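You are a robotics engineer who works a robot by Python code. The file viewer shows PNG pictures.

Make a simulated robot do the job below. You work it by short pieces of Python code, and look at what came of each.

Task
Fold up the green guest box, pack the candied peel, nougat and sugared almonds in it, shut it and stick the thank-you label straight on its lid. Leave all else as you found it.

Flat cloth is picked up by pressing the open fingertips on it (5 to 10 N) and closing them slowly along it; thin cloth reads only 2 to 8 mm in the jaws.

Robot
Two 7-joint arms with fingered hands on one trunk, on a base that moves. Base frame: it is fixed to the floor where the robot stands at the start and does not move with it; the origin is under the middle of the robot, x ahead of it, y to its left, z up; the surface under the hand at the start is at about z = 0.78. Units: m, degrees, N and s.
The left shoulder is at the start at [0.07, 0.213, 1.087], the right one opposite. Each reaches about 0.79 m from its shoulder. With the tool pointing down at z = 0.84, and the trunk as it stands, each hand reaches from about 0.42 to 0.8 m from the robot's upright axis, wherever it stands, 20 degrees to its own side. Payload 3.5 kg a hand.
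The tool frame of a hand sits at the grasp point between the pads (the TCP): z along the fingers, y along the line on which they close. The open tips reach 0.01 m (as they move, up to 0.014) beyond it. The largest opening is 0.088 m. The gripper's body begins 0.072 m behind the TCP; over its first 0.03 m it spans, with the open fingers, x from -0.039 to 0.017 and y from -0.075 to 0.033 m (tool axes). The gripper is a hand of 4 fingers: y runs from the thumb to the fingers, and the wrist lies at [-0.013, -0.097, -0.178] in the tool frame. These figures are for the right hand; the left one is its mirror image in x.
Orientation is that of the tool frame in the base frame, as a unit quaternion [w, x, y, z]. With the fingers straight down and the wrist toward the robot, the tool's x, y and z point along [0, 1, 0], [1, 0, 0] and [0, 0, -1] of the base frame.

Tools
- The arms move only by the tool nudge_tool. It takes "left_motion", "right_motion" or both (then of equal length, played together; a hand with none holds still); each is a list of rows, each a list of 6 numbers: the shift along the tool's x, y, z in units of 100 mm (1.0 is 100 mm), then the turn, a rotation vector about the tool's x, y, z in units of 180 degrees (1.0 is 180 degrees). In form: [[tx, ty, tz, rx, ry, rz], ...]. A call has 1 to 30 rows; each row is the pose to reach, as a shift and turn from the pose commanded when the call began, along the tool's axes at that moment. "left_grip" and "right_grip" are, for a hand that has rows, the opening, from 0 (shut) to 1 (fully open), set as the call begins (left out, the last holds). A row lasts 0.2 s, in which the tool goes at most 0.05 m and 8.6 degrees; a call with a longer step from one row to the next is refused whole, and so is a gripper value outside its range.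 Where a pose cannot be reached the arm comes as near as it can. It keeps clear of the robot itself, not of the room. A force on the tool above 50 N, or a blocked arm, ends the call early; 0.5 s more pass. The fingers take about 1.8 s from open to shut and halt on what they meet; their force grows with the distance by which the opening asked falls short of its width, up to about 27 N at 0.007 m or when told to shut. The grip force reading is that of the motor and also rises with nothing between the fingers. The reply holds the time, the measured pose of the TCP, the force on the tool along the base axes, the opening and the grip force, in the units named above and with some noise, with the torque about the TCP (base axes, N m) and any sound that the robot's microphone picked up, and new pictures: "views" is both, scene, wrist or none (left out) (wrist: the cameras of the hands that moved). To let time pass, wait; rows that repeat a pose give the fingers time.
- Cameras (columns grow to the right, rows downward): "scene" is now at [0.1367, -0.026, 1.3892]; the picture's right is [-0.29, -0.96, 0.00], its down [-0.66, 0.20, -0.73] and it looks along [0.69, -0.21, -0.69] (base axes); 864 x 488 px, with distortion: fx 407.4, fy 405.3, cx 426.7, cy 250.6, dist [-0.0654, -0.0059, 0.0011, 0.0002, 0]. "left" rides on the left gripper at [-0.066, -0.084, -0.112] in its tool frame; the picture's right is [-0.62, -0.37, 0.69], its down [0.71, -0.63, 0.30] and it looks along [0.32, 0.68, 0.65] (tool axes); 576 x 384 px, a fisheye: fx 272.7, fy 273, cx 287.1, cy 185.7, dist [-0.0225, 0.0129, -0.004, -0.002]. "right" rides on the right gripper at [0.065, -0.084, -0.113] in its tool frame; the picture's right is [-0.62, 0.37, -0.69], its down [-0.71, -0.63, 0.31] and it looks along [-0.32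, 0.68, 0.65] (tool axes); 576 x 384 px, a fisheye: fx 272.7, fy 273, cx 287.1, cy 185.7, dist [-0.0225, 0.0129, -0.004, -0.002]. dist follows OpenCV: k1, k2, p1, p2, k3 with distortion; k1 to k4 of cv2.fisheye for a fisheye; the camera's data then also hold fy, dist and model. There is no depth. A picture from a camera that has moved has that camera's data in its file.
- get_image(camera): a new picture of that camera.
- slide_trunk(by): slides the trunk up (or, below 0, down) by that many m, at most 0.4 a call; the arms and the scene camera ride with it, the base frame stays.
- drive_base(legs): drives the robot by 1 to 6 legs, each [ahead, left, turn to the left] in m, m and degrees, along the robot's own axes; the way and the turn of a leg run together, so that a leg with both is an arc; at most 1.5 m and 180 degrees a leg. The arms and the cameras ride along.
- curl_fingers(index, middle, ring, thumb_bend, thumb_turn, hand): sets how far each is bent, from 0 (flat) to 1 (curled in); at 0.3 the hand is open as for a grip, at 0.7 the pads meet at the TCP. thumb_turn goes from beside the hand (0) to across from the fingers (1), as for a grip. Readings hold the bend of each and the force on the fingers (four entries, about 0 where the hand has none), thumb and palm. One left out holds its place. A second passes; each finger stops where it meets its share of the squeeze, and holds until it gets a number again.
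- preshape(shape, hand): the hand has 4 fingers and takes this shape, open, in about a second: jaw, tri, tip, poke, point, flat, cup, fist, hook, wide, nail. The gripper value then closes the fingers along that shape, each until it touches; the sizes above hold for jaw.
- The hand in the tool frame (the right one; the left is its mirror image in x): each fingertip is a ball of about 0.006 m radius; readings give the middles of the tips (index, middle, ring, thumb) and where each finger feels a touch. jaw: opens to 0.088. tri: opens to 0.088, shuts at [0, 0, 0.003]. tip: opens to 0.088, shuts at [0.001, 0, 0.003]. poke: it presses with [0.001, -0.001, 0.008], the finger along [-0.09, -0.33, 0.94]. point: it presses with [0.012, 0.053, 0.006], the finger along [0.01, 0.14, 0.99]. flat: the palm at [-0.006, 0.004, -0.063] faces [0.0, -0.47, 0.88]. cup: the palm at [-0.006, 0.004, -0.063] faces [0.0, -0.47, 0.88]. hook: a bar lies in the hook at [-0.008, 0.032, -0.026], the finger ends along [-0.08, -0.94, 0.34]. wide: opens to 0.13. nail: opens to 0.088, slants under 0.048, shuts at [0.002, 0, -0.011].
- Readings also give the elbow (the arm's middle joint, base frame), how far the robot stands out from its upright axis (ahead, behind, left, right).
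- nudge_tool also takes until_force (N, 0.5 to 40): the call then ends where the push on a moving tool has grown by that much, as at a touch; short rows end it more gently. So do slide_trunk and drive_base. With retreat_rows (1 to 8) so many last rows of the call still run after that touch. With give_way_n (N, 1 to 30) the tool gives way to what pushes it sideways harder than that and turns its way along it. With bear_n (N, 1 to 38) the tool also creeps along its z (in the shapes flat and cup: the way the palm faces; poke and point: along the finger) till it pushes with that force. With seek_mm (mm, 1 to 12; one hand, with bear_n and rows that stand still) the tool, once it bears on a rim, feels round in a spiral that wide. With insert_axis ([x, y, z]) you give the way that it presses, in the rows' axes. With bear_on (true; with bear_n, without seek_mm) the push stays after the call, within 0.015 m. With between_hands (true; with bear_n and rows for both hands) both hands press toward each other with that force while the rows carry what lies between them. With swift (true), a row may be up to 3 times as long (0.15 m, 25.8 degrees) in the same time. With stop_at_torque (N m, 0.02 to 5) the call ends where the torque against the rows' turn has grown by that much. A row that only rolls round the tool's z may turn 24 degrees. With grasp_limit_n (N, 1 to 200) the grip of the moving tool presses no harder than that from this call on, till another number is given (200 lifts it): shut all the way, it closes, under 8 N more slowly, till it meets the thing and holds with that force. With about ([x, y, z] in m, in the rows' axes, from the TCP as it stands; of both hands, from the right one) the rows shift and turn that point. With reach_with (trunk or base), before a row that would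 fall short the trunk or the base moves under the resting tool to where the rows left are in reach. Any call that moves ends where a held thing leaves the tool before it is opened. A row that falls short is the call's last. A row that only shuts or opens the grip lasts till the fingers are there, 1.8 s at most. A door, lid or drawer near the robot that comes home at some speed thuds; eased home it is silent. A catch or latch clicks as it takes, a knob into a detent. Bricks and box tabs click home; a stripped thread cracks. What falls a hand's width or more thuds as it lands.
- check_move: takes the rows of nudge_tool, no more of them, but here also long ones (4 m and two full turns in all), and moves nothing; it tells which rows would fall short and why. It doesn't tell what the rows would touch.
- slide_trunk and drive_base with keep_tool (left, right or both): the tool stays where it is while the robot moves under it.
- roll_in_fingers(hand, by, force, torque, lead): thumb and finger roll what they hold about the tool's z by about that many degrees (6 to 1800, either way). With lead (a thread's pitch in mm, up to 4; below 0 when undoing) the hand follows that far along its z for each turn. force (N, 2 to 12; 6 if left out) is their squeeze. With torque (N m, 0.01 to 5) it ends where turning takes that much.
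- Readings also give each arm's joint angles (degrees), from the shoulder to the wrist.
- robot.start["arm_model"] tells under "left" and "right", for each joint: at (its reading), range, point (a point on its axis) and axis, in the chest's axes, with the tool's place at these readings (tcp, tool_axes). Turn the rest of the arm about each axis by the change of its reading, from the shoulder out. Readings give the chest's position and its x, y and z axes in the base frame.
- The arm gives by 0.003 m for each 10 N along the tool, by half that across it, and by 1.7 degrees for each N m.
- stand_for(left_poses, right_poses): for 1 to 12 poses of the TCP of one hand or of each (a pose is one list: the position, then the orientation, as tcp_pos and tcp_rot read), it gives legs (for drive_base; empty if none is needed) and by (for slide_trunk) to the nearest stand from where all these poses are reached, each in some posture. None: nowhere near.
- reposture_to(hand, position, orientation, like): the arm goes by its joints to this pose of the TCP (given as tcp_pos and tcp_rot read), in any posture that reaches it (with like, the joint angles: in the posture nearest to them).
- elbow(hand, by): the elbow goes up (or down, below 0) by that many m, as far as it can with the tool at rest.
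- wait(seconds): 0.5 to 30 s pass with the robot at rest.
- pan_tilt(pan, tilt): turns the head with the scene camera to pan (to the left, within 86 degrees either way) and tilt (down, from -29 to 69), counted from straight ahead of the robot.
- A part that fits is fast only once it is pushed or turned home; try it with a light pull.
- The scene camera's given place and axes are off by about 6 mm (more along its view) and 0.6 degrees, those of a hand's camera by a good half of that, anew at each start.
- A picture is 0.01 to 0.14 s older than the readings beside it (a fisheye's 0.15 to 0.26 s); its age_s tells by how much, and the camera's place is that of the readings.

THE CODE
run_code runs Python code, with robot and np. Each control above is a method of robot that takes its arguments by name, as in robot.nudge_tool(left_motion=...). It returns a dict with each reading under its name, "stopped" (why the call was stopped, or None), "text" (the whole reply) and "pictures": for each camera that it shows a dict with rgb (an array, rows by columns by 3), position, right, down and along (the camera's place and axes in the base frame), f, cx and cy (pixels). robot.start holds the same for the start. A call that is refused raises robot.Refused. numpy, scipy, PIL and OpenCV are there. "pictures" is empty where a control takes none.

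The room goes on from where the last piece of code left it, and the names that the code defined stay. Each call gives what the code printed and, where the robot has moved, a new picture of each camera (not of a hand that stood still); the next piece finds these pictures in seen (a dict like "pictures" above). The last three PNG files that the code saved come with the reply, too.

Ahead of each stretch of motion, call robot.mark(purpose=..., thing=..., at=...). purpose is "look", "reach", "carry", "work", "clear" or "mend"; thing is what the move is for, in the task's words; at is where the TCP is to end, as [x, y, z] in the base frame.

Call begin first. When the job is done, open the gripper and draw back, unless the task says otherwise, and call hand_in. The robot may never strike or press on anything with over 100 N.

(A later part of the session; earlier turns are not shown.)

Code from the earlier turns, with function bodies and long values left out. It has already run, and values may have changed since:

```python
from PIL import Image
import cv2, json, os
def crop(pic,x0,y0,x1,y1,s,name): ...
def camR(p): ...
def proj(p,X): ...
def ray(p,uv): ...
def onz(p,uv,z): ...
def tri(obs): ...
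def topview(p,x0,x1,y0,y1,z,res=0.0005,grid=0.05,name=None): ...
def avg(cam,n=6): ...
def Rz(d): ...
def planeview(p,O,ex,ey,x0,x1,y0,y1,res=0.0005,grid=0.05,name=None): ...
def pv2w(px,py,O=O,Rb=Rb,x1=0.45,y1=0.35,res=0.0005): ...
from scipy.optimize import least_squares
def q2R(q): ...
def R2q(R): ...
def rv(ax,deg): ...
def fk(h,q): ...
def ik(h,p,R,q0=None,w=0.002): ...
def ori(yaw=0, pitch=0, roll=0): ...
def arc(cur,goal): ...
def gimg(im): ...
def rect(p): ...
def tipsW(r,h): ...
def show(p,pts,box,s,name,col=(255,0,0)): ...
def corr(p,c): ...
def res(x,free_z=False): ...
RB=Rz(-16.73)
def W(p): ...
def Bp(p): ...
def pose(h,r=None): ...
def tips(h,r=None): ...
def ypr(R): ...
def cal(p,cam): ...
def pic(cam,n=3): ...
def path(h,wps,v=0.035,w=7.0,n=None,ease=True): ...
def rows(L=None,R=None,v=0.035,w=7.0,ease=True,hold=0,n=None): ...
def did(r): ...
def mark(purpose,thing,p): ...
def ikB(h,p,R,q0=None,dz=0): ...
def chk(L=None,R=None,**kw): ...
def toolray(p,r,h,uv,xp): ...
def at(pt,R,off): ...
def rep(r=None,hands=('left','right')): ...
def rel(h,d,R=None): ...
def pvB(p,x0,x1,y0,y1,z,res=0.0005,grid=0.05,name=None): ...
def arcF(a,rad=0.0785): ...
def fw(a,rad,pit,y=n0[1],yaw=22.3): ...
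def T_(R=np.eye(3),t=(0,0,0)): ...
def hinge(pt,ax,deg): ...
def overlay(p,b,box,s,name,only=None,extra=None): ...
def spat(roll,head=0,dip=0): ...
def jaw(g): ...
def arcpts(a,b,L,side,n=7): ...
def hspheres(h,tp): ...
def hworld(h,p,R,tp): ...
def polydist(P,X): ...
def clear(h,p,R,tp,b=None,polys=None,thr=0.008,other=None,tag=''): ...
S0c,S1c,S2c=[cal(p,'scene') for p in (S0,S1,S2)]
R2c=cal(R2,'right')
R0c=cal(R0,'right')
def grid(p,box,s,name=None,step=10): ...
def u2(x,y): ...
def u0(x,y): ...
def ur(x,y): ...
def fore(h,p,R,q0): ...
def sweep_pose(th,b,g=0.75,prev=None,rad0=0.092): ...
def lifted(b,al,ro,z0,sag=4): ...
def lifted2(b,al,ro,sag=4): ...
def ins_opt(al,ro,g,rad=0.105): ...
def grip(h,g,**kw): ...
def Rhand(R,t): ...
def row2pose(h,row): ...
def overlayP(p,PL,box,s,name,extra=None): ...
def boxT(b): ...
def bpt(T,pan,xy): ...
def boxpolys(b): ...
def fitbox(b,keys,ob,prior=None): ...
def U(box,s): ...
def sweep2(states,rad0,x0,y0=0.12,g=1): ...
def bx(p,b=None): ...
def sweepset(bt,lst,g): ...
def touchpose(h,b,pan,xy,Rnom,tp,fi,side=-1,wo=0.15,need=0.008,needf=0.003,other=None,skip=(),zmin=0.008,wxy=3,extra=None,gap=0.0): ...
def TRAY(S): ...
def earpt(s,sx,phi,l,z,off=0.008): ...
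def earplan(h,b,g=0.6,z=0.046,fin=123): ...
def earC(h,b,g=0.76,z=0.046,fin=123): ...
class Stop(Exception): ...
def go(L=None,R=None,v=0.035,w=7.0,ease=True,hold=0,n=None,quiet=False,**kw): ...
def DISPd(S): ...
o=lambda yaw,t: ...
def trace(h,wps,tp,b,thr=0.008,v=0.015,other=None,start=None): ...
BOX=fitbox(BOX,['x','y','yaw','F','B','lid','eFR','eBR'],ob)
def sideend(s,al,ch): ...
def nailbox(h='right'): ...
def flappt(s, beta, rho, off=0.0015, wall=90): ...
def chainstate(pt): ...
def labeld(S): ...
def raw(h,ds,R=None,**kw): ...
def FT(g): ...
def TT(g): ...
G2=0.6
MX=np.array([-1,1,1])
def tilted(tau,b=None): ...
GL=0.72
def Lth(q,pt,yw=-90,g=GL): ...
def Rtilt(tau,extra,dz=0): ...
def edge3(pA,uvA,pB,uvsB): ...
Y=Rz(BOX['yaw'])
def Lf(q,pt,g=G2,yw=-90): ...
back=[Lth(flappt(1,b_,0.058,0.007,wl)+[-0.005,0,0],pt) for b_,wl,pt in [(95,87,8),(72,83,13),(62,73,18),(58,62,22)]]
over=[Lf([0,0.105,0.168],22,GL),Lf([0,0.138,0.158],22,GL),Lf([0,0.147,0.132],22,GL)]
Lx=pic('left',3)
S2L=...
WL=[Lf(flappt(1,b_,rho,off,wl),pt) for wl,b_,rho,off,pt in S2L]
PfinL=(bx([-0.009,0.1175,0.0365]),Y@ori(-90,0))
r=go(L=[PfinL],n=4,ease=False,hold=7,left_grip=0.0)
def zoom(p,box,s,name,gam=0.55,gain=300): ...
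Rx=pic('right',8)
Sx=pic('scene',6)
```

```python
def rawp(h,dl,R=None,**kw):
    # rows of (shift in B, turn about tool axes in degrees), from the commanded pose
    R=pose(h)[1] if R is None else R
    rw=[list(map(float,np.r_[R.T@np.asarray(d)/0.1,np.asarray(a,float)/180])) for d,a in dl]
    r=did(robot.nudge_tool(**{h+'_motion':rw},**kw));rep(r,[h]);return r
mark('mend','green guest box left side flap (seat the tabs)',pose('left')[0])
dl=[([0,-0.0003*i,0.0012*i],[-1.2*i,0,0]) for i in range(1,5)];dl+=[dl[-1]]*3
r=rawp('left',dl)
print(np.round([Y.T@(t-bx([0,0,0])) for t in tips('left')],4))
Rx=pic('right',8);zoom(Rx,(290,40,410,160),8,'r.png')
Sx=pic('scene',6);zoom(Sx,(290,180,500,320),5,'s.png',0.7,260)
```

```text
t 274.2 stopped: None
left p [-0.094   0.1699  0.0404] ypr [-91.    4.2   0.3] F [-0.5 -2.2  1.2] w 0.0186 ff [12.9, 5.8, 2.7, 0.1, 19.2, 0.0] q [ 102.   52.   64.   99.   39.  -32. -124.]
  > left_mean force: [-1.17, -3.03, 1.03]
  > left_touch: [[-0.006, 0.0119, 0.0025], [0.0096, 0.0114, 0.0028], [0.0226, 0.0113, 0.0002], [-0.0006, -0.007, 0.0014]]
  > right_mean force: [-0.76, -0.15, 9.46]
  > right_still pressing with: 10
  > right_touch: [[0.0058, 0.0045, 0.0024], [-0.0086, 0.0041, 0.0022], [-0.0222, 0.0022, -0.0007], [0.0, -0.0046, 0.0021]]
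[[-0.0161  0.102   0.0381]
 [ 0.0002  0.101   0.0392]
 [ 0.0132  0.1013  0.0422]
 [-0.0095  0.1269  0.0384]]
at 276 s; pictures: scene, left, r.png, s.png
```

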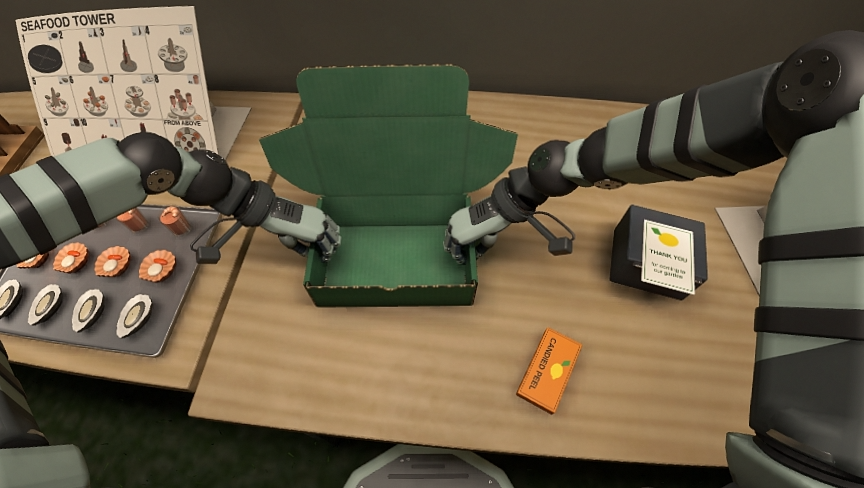

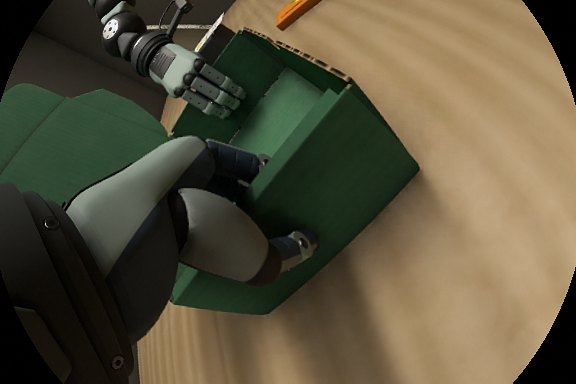

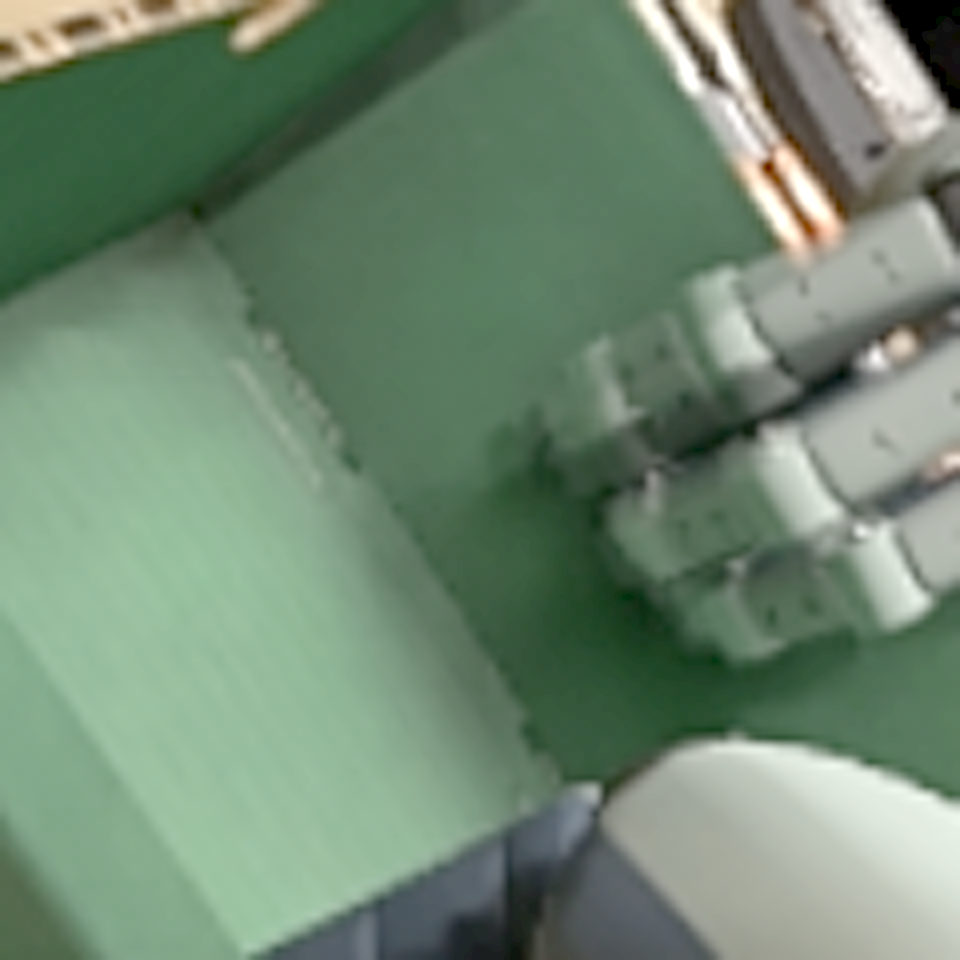

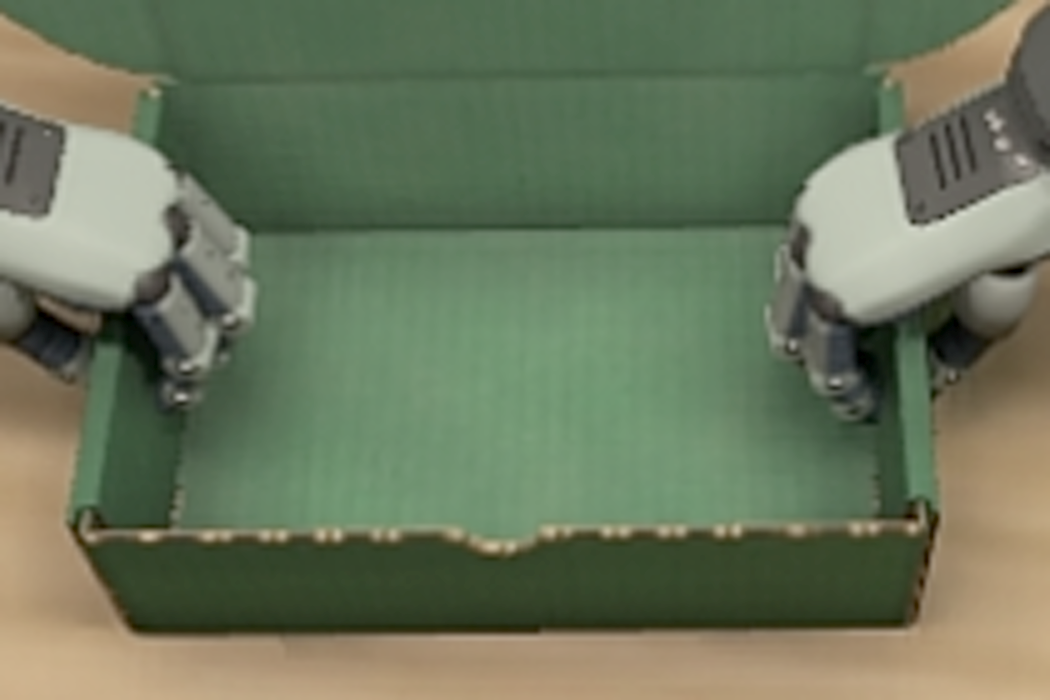

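```python
dl=[([0,0.0003*i,-0.0011*i],[1.3*i,0,0]) for i in range(1,4)];dl+=[dl[-1]]*2
r=rawp('left',dl)
print([ln for ln in r['text'].split('\n') if not ln.startswith(('left_','right_'))][1:])
print(np.round([Y.T@(t-bx([0,0,0])) for t in tips('left')],4))
Rx=pic('right',6);zoom(Rx,(290,40,410,160),8,'r.png')
Lx=pic('left',6);zoom(Lx,(190,30,310,150),8,'l.png')
```

```text
t 277.2 stopped: None
left p [-0.0926  0.1718  0.0404] ypr [-90.9   0.9   0.1] F [-3.5  2.3  7.5] w 0.0105 ff [11.3, 5.7, 2.7, 0.0, 22.1, 0.0] q [ 104.   50.   63.   99.   41.  -30. -123.]
  > left_mean force: [-3.35, 3.34, 6.34]
  > left_touch: [[-0.0027, 0.0048, 0.0021], [0.0087, 0.0049, 0.0006], [0.0235, 0.0044, -0.0006], [-0.001, -0.0046, 0.0009]]
  > right_mean force: [-0.63, -1.44, 9.62]
  > right_still pressing with: 10
  > right_touch: [[0.0051, 0.0052, 0.0027], [-0.009, 0.0034, 0.0015], [-0.0223, 0.0025, -0.0005], [0.0008, -0.0047, 0.002]]
["left joints allow a turn about the tool's z of: [110.0, -310.0]", 'trunk travel left (down, up): [-0.65, 0.19]', 'robot x, y, heading: [0.368, 0.1953, -16.7]', 'stands out: [0.527, 0.265, 0.499, 0.33]', 'chest position: [0.3662, 0.1967, 1.0861]', 'chest axes: [[0.9585, -0.2851, -0.0009], [0.2851, 0.9585, -0.0007], [0.0011, 0.0004, 1.0]]', 'head pan, tilt: [0.1, 58.1]']
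[[-0.0118  0.1105  0.0387]
 [ 0.0009  0.1116  0.0394]
 [ 0.0147  0.1104  0.042 ]
 [-0.0087  0.1274  0.0399]]
at 277 s; pictures: scene, left, r.png, l.png
```

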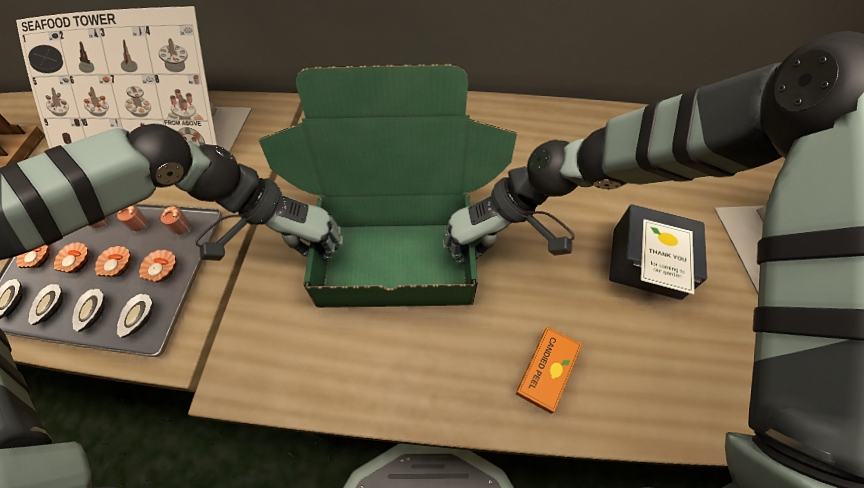

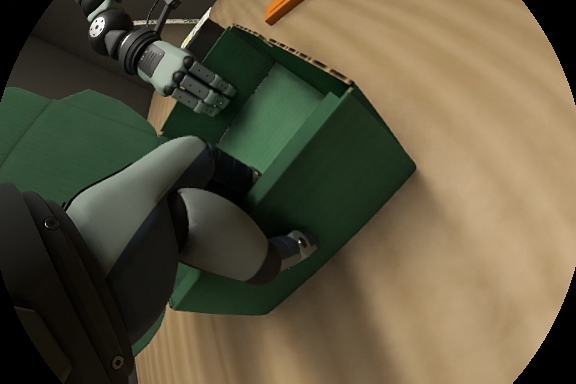

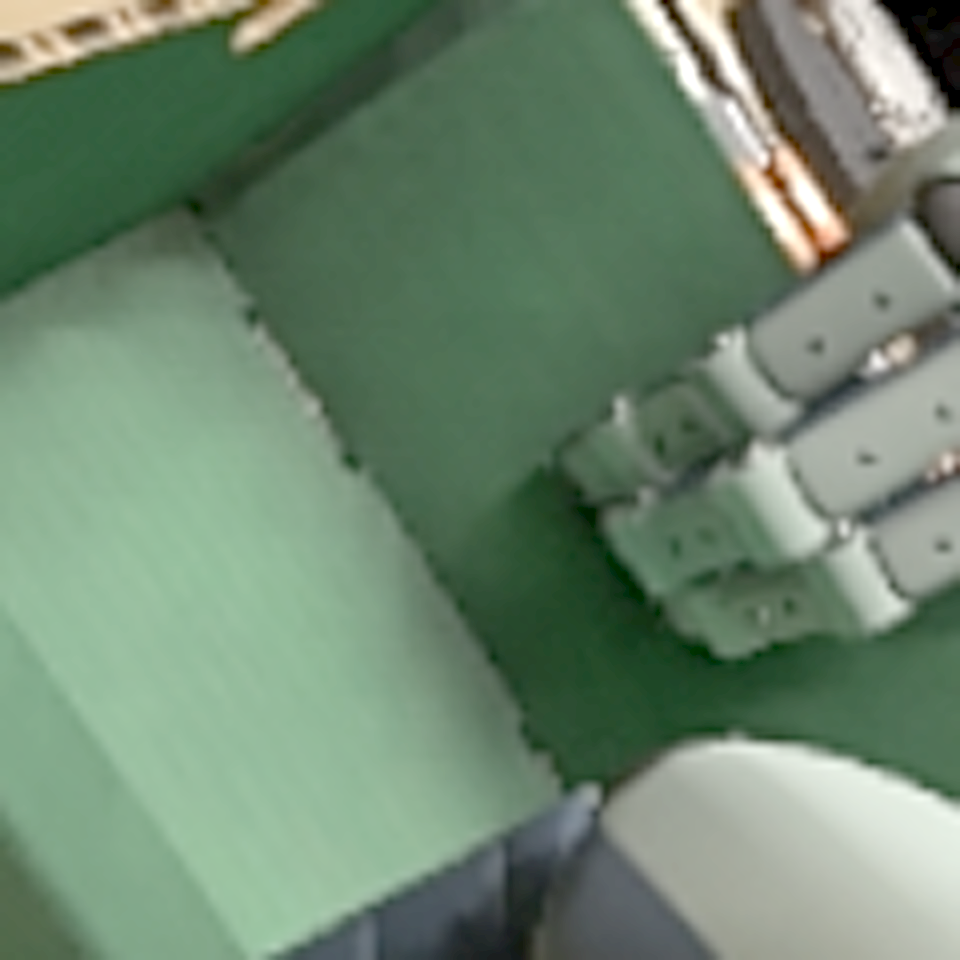

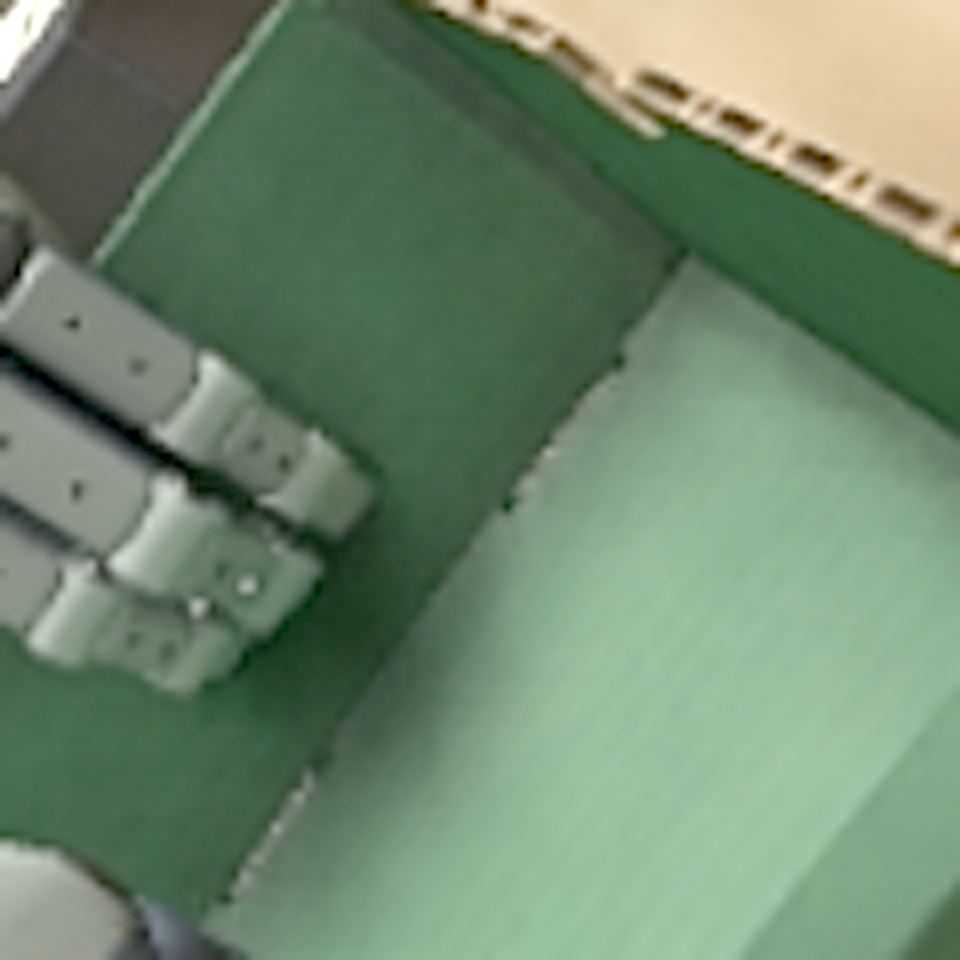

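```python
BOX.update(sL=90,bL=90,iL=90,eFL=90,eBL=90)
for n,p in (('S0c',S0c),('S1c',S1c),('S2c',S2c),('R0c',R0c),('R2c',R2c)): print(n,Bp(p['position']).round(3),(np.array(p['along'])@RB).round(2))
pvB(S0c,-0.48,-0.12,-1.0,-0.05,0.001,res=0.0007,grid=0.05,name='p0.png')
pvB(S1c,-0.48,-0.12,-1.0,-0.05,0.001,res=0.0007,grid=0.05,name='p1.png')
grid(S1c,(0,0,864,488),1.5,'s1.png')
```

```text
S0c [-0.701 -0.281  0.605] [ 0.73  0.   -0.69]
S1c [-0.719 -0.258  0.582] [ 0.5   0.16 -0.85]
S2c [-0.421 -0.003  0.582] [ 0.53  0.01 -0.85]
R0c [-0.417 -0.436  0.376] [ 0.74 -0.12 -0.66]
R2c [-0.183 -0.259  0.375] [ 0.68 -0.32 -0.66]
at 277 s; pictures: p0.png, p1.png, s1.png
```

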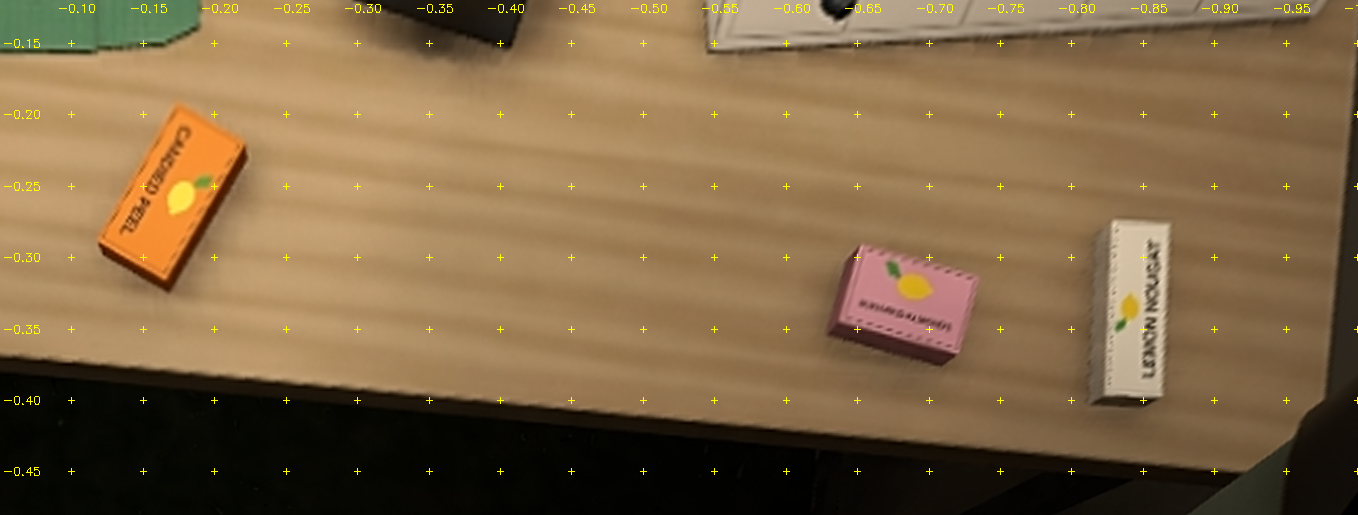

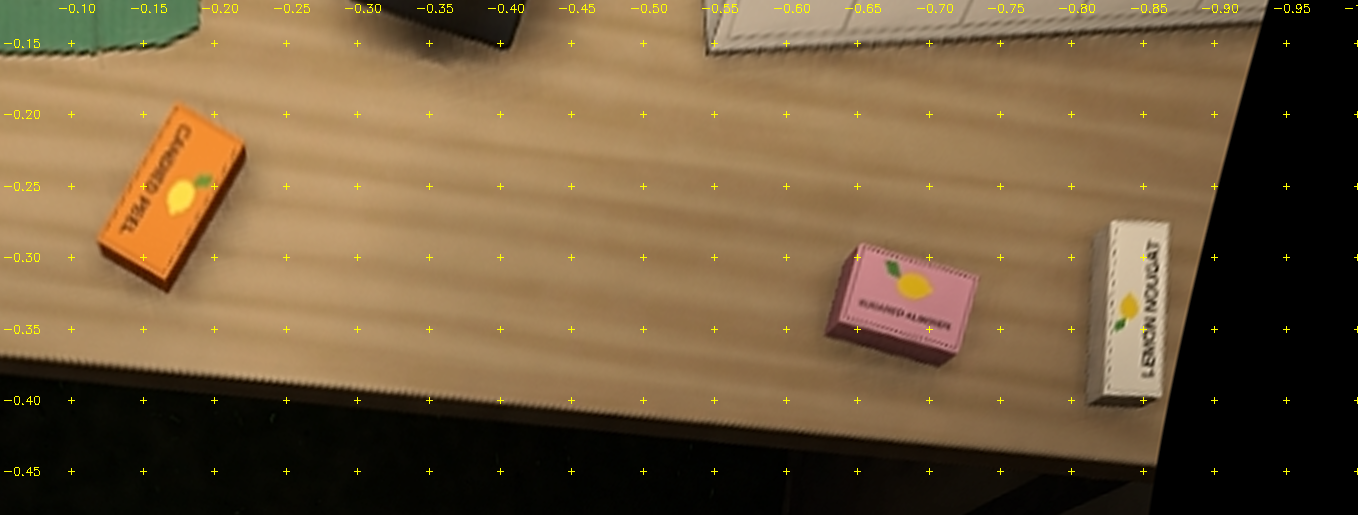

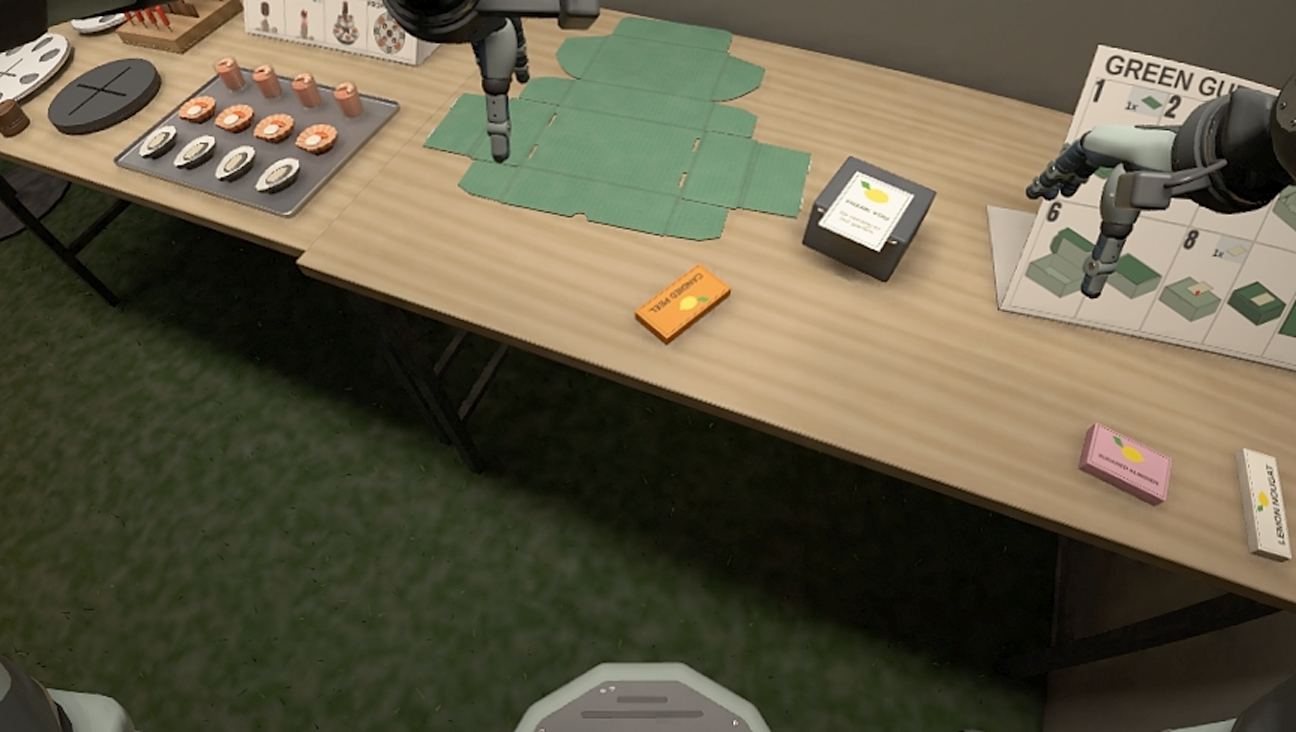

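```python
pvB(S1c,-0.42,-0.25,-0.9,-0.6,0.001,res=0.00025,grid=0.05,name='p1.png')
pvB(S0c,-0.42,-0.25,-0.9,-0.6,0.001,res=0.00025,grid=0.05,name='p0.png')
Sx=pic('scene',6);pvB(Sx,-0.34,-0.17,-0.26,-0.09,0.001,res=0.0002,grid=0.05,name='p2.png')
```

```text
at 277 s; pictures: p1.png, p0.png, p2.png
```

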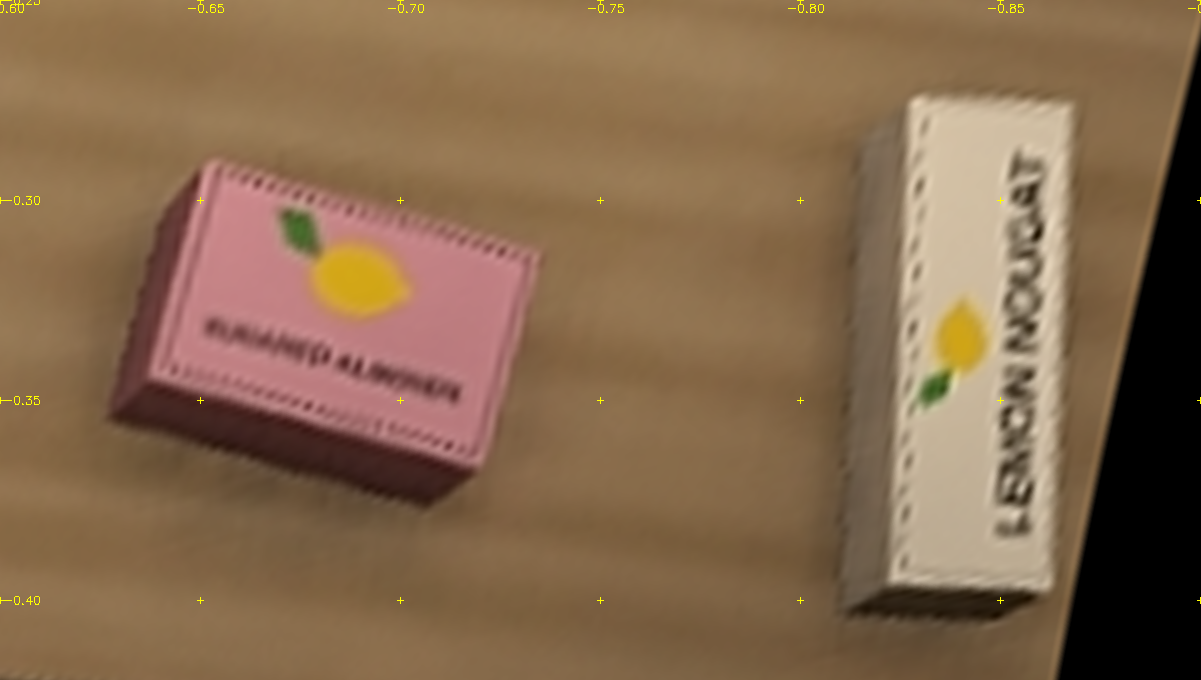

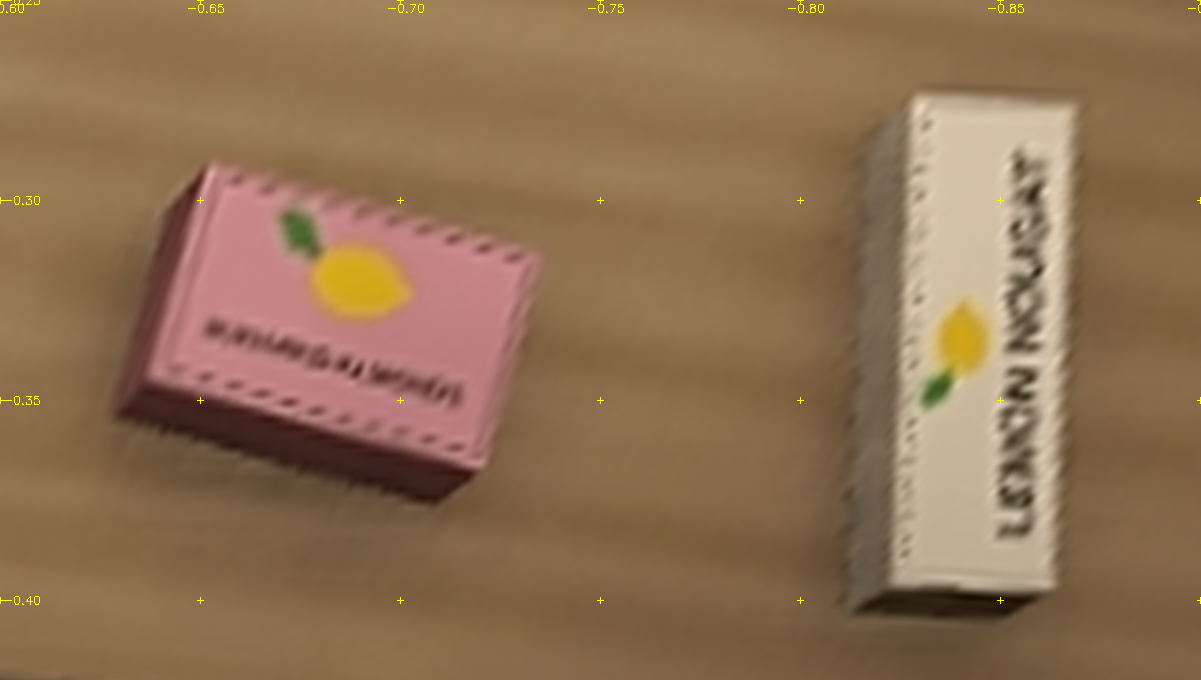

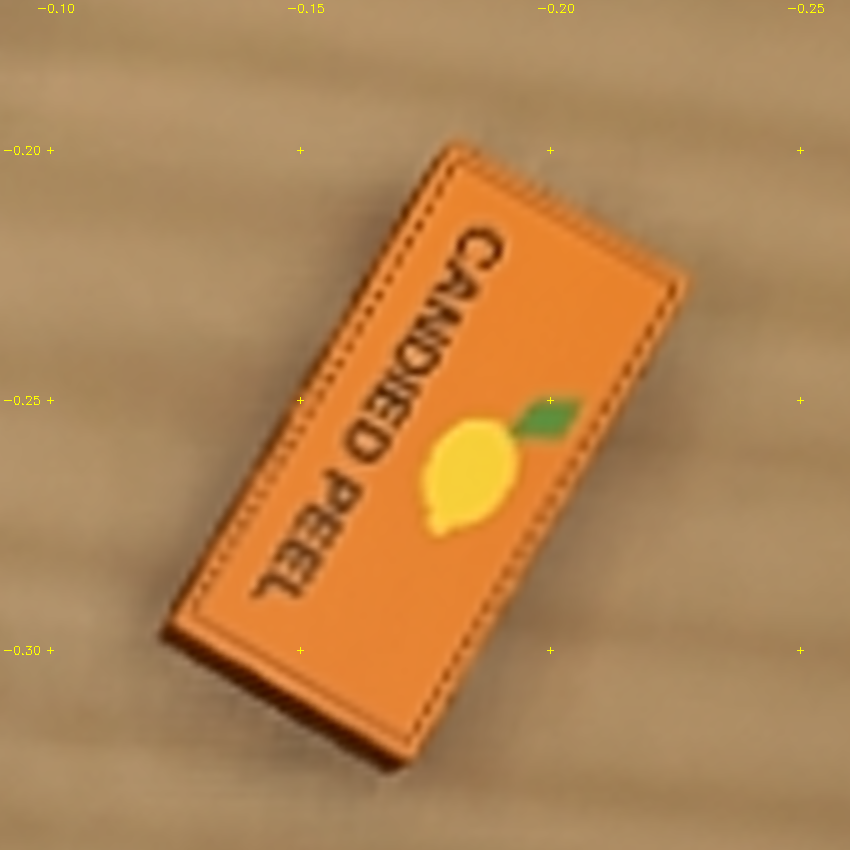

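```python
def cub(c):
    x,y,yaw,l,w,h=c[:6];z0=c[6] if len(c)>6 else 0.001
    P=np.array([[sx*l/2,sy*w/2,z] for z in (z0+h,z0) for sx,sy in ((1,1),(1,-1),(-1,-1),(-1,1))])
    return P@Rz(yaw).T+[x,y,0]
def cubpolys(c,n='c'):
    P=cub(c);return {n+'t':P[:4],n+'b':P[4:],n+'1':P[[0,1,5,4]],n+'2':P[[2,3,7,6]],n+'3':P[[1,2,6,5]],n+'4':P[[0,3,7,4]]}
def fitcub(c0,obs):
    def f(v):
        P=cub(v);return np.concatenate([proj(p,W(P[i]))[0]-uv for p,i,uv in obs])
    s=least_squares(f,c0,x_scale=[.001,.001,1,.001,.001,.001]);print(np.round(s.x,4),'res',np.round(np.linalg.norm(s.fun.reshape(-1,2),axis=1),1));return s.x
def pvuv(p,x1,y1,res,z=0.001): return lambda c,r:proj(p,W([x1-r*res,y1-c*res,z]))[0]
u1=pvuv(S1c,-0.25,-0.6,0.00025);u0=pvuv(S0c,-0.25,-0.6,0.00025);u2=pvuv(Sx,-0.17,-0.09,0.0002)
# almonds: long axis at about 75 deg; corners: 0 (+l,+w) near-left, 1 (+l,-w) far-left, 2 far-right, 3 near-right
ALM=fitcub([-0.34,-0.675,73,0.082,0.055,0.016],[(S1c,0,u1(148,378)),(S1c,1,u1(210,158)),(S1c,2,u1(543,253)),(S1c,3,u1(480,468)),(S1c,4,u1(107,416)),(S1c,7,u1(428,508)),(S1c,5,u1(168,202)),
   (S0c,0,u0(147,380)),(S0c,1,u0(211,161)),(S0c,2,u0(543,255)),(S0c,3,u0(483,470)),(S0c,4,u0(113,417)),(S0c,7,u0(433,505))])
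NOU=fitcub([-0.345,-0.83,-2,0.12,0.04,0.014],[(S1c,0,u1(912,94)),(S1c,1,u1(1076,102)),(S1c,2,u1(1052,592)),(S1c,3,u1(886,586)),(S1c,7,u1(842,614)),(S1c,6,u1(1000,620)),(S1c,4,u1(866,138)),
   (S0c,0,u0(916,93)),(S0c,1,u0(1080,101)),(S0c,2,u0(1056,593)),(S0c,3,u0(890,587)),(S0c,7,u0(846,613)),(S0c,6,u0(1004,619))])
PEL=fitcub([-0.262,-0.172,-30,0.11,0.053,0.012],[(Sx,0,u2(455,136)),(Sx,1,u2(695,275)),(Sx,2,u2(412,761)),(Sx,3,u2(173,620)),(Sx,7,u2(158,636)),(Sx,6,u2(393,774))])
overlayP(S0c,cubpolys(PEL),(330,170,470,290),7,'p0.png')
overlayP(R0c,{**cubpolys(PEL),**cubpolys(ALM,'a'),**cubpolys(NOU,'n')},(0,0,576,384),2,'r0.png')
```

```text
[-0.339  -0.6751 74.2662  0.0838  0.055   0.0159] res [0.5 0.3 0.2 0.4 0.3 0.6 0.4 0.2 0.4 0.5 0.7 0.6 0.3]
[-0.3441 -0.8335 -2.7381  0.1201  0.0399  0.0126] res [0.5 0.3 0.4 0.8 0.2 0.3 0.7 0.5 0.6 0.6 0.2 0.5 0.2]
[ -0.2635  -0.1727 -30.2204   0.1097   0.0543   0.0137] res [0.  0.1 0.1 0.1 0.  0.2]
at 277 s; pictures: p0.png, r0.png
```

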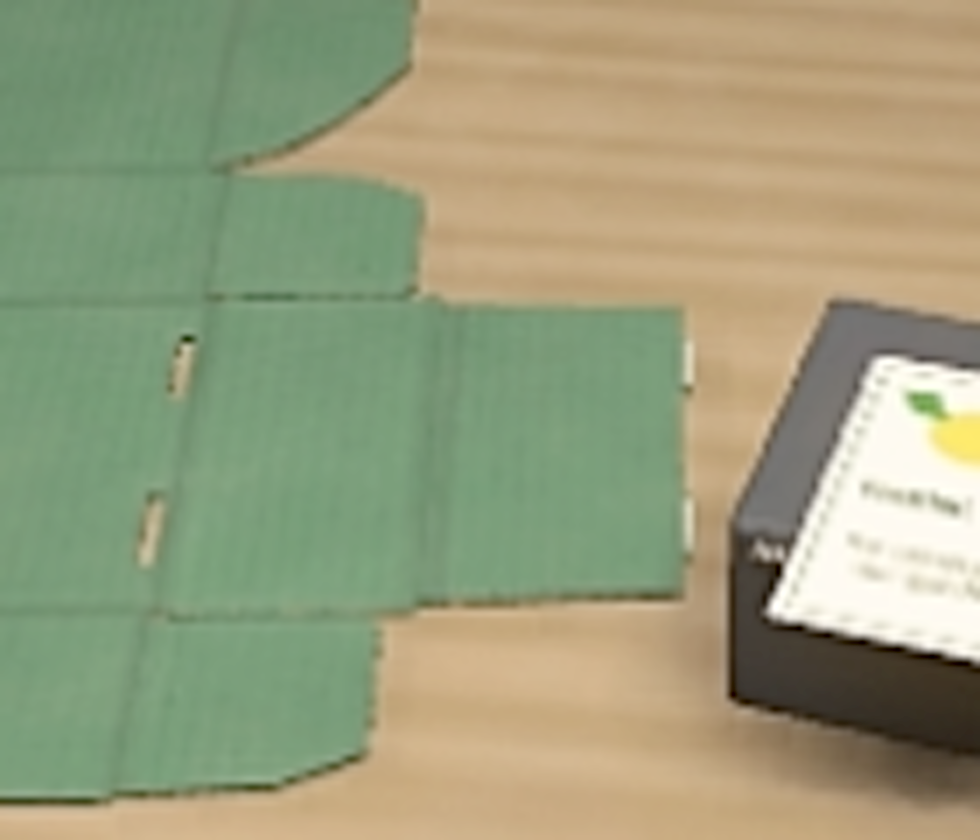

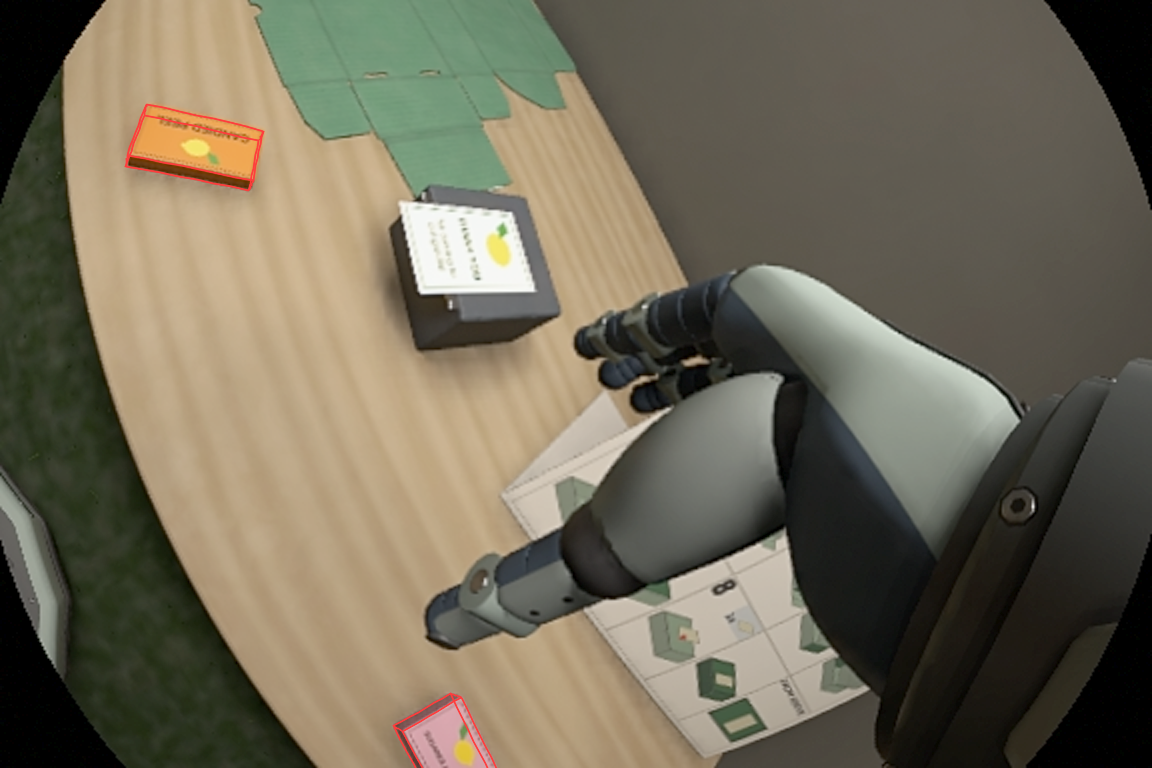

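```python
def gpose(c,yaw,z,h='right',pitch=0,dx=-0.004):
    R=ori(yaw,pitch);m=-1 if h=='left' else 1
    return (np.array([c[0],c[1],z])-R@np.array([dx*m,0,0]),R)
pL,RL=pose('left');pR,RR=pose('right')
LP=[(pL+[0,0,0.075],RL),(np.array([-0.17,0.06,0.15]),ori(-102,0)),gpose(PEL,-120.2,0.09,'left'),gpose(PEL,-120.2,0.0125,'left')]
RP=[(pR+[0,0,0.08],RR),(np.array([-0.17,-0.24,0.16]),ori(60,0)),(np.array([-0.25,-0.5,0.16]),ori(-10,0)),(np.array([-0.32,-0.74,0.12]),ori(-70,3)),gpose(NOU,-92.7,0.06,pitch=3),gpose(NOU,-92.7,0.0125,pitch=3)]
print('left');c=chk(L=LP,v=0.1,w=20)
print('right');c=chk(R=RP,v=0.1,w=20)
print('right peel');c=chk(R=[RP[0],gpose(PEL,59.8,0.12),gpose(PEL,59.8,0.0125)],v=0.1,w=20)
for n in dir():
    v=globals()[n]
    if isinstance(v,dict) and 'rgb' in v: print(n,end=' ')
zoom(R0c,(280,200,450,384),6,'c.png',0.9,255)
```

```text
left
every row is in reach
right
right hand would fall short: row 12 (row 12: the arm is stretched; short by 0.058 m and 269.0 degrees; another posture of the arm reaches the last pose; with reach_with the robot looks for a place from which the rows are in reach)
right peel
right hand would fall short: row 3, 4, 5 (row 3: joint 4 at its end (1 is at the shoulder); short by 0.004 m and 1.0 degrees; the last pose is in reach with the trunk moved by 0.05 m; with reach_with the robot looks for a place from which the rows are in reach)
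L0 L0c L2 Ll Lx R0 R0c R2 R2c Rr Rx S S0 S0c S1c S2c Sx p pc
at 277 s; pictures: scene, c.png
```

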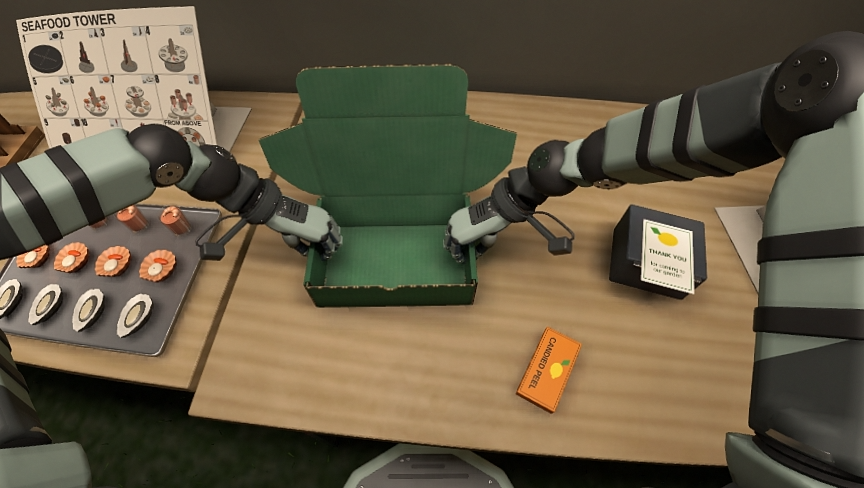

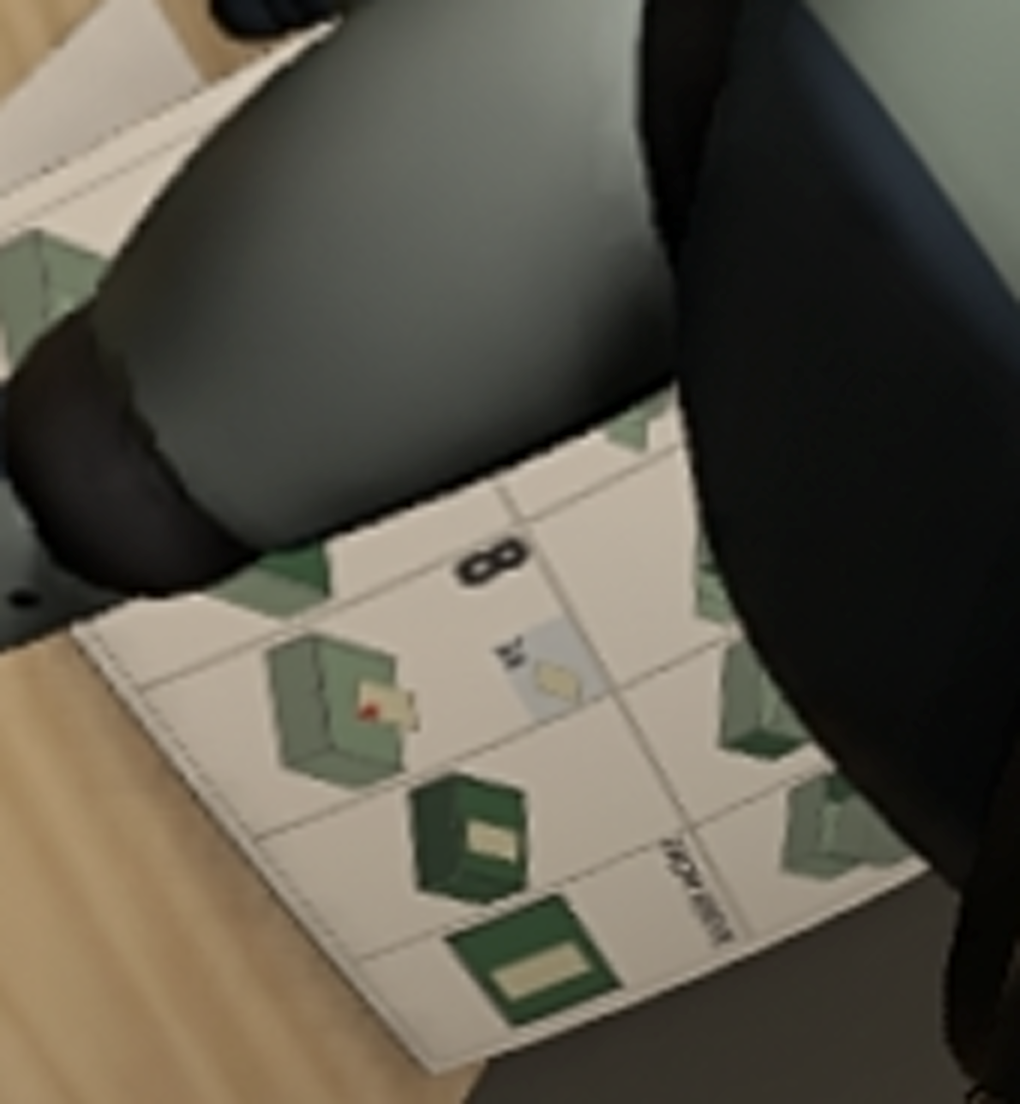

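```python
_rows=rows
def rows(L=None,R=None,v=0.035,w=7.0,ease=True,hold=0,n=None):
    out=_rows(L,R,v,w,ease,hold,n)
    for k,rw in out.items():
        prev=np.zeros(3);new=[]
        for r_ in rw:
            a=np.array(r_[3:]);nn=np.linalg.norm(a)
            if nn>1e-6:
                b_=a-2*a/nn
                if np.linalg.norm(b_-prev)<np.linalg.norm(a-prev): a=b_
            prev=a;new.append(list(r_[:3])+[float(x) for x in a])
        out[k]=new
    return out
c=chk(R=RP,v=0.1,w=20)
def place(y,h='right',z=0.0145,x=0.003,pitch=0):
    yaw=BOX['yaw']+(90 if h=='right' else -90);return gpose(bx([x,y,0]),yaw,z,h,pitch)
c=chk(R=RP+RP[::-1][1:-1]+[place(-0.03,z=0.12),place(-0.03),place(0.01)],v=0.2,w=40)
c=chk(L=LP+[LP[-2],place(0.05,'left',0.12),place(0.05,'left')],v=0.1,w=20)
trace('left',[place(0.05,'left',0.12),place(0.052,'left')],jaw(0.7),BOX,start=LP[-2],thr=0.012)
```

```text
every row is in reach
every row is in reach
every row is in reach
0.25 left 
0.50 left 
0.75 left 
1.00 left 
1.25 left 
1.50 left 
1.75 left thb-iL 11
2.00 left midT-base 2, idxT-base 3, thbT-base 3, midT-table 4, idxT-table 5, rngT-base 5, thbT-table 5, rngT-table 7, thb-iL 10
at 277 s; pictures: scene
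```

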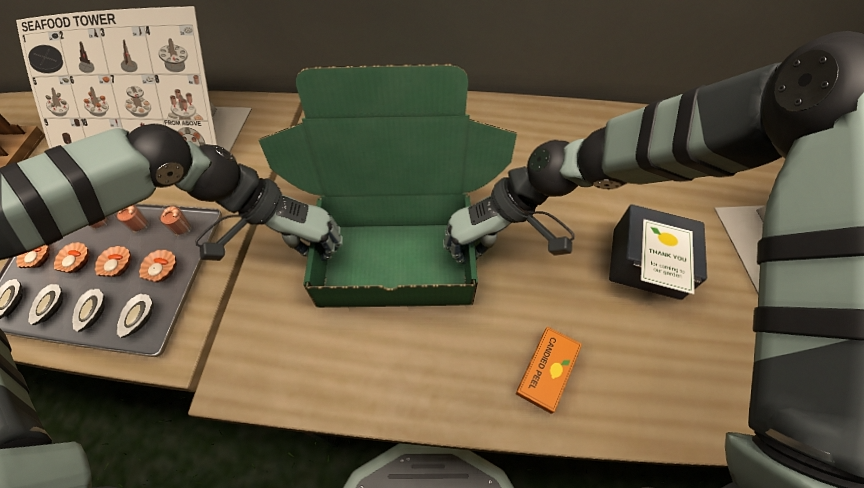

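```python
mark('clear','green guest box side walls',pose('left')[0]+[0,0,0.075])
r=did(robot.nudge_tool(left_motion=[[0]*6],right_motion=[[0]*6],left_grip=0.35,right_grip=0.35));rep(r)
Rx=pic('right',6);zoom(Rx,(290,40,410,160),8,'r.png')
Sx=pic('scene',6);overlayP(Sx,boxpolys(BOX),(250,50,530,320),4,'s.png')
```

```text
t 280.0 stopped: None
left p [-0.0935  0.1711  0.0403] ypr [-90.9   0.9   0.1] F [-0.7  0.4  0. ] w 0.031 ff [0.1, 0.1, 0.0, 0.0, 0.0, 0.0] q [ 104.   50.   63.  100.   41.  -30. -123.]
right p [-0.0928 -0.0663  0.0267] ypr [96.4  0.4 -0.1] F [-0.1 -1.  -0.1] w 0.0318 ff [0.1, 0.0, 0.1, 0.0, 0.1, 0.0] q [121.  12.  16.  98. -19. -28. -89.]
  > left_mean force: [-0.08, 0.29, -0.01]
  > right_mean force: [-0.36, -0.26, 3.25]
  > heard: click, click, click, click
at 280 s; pictures: scene, right, left, r.png, s.png
```

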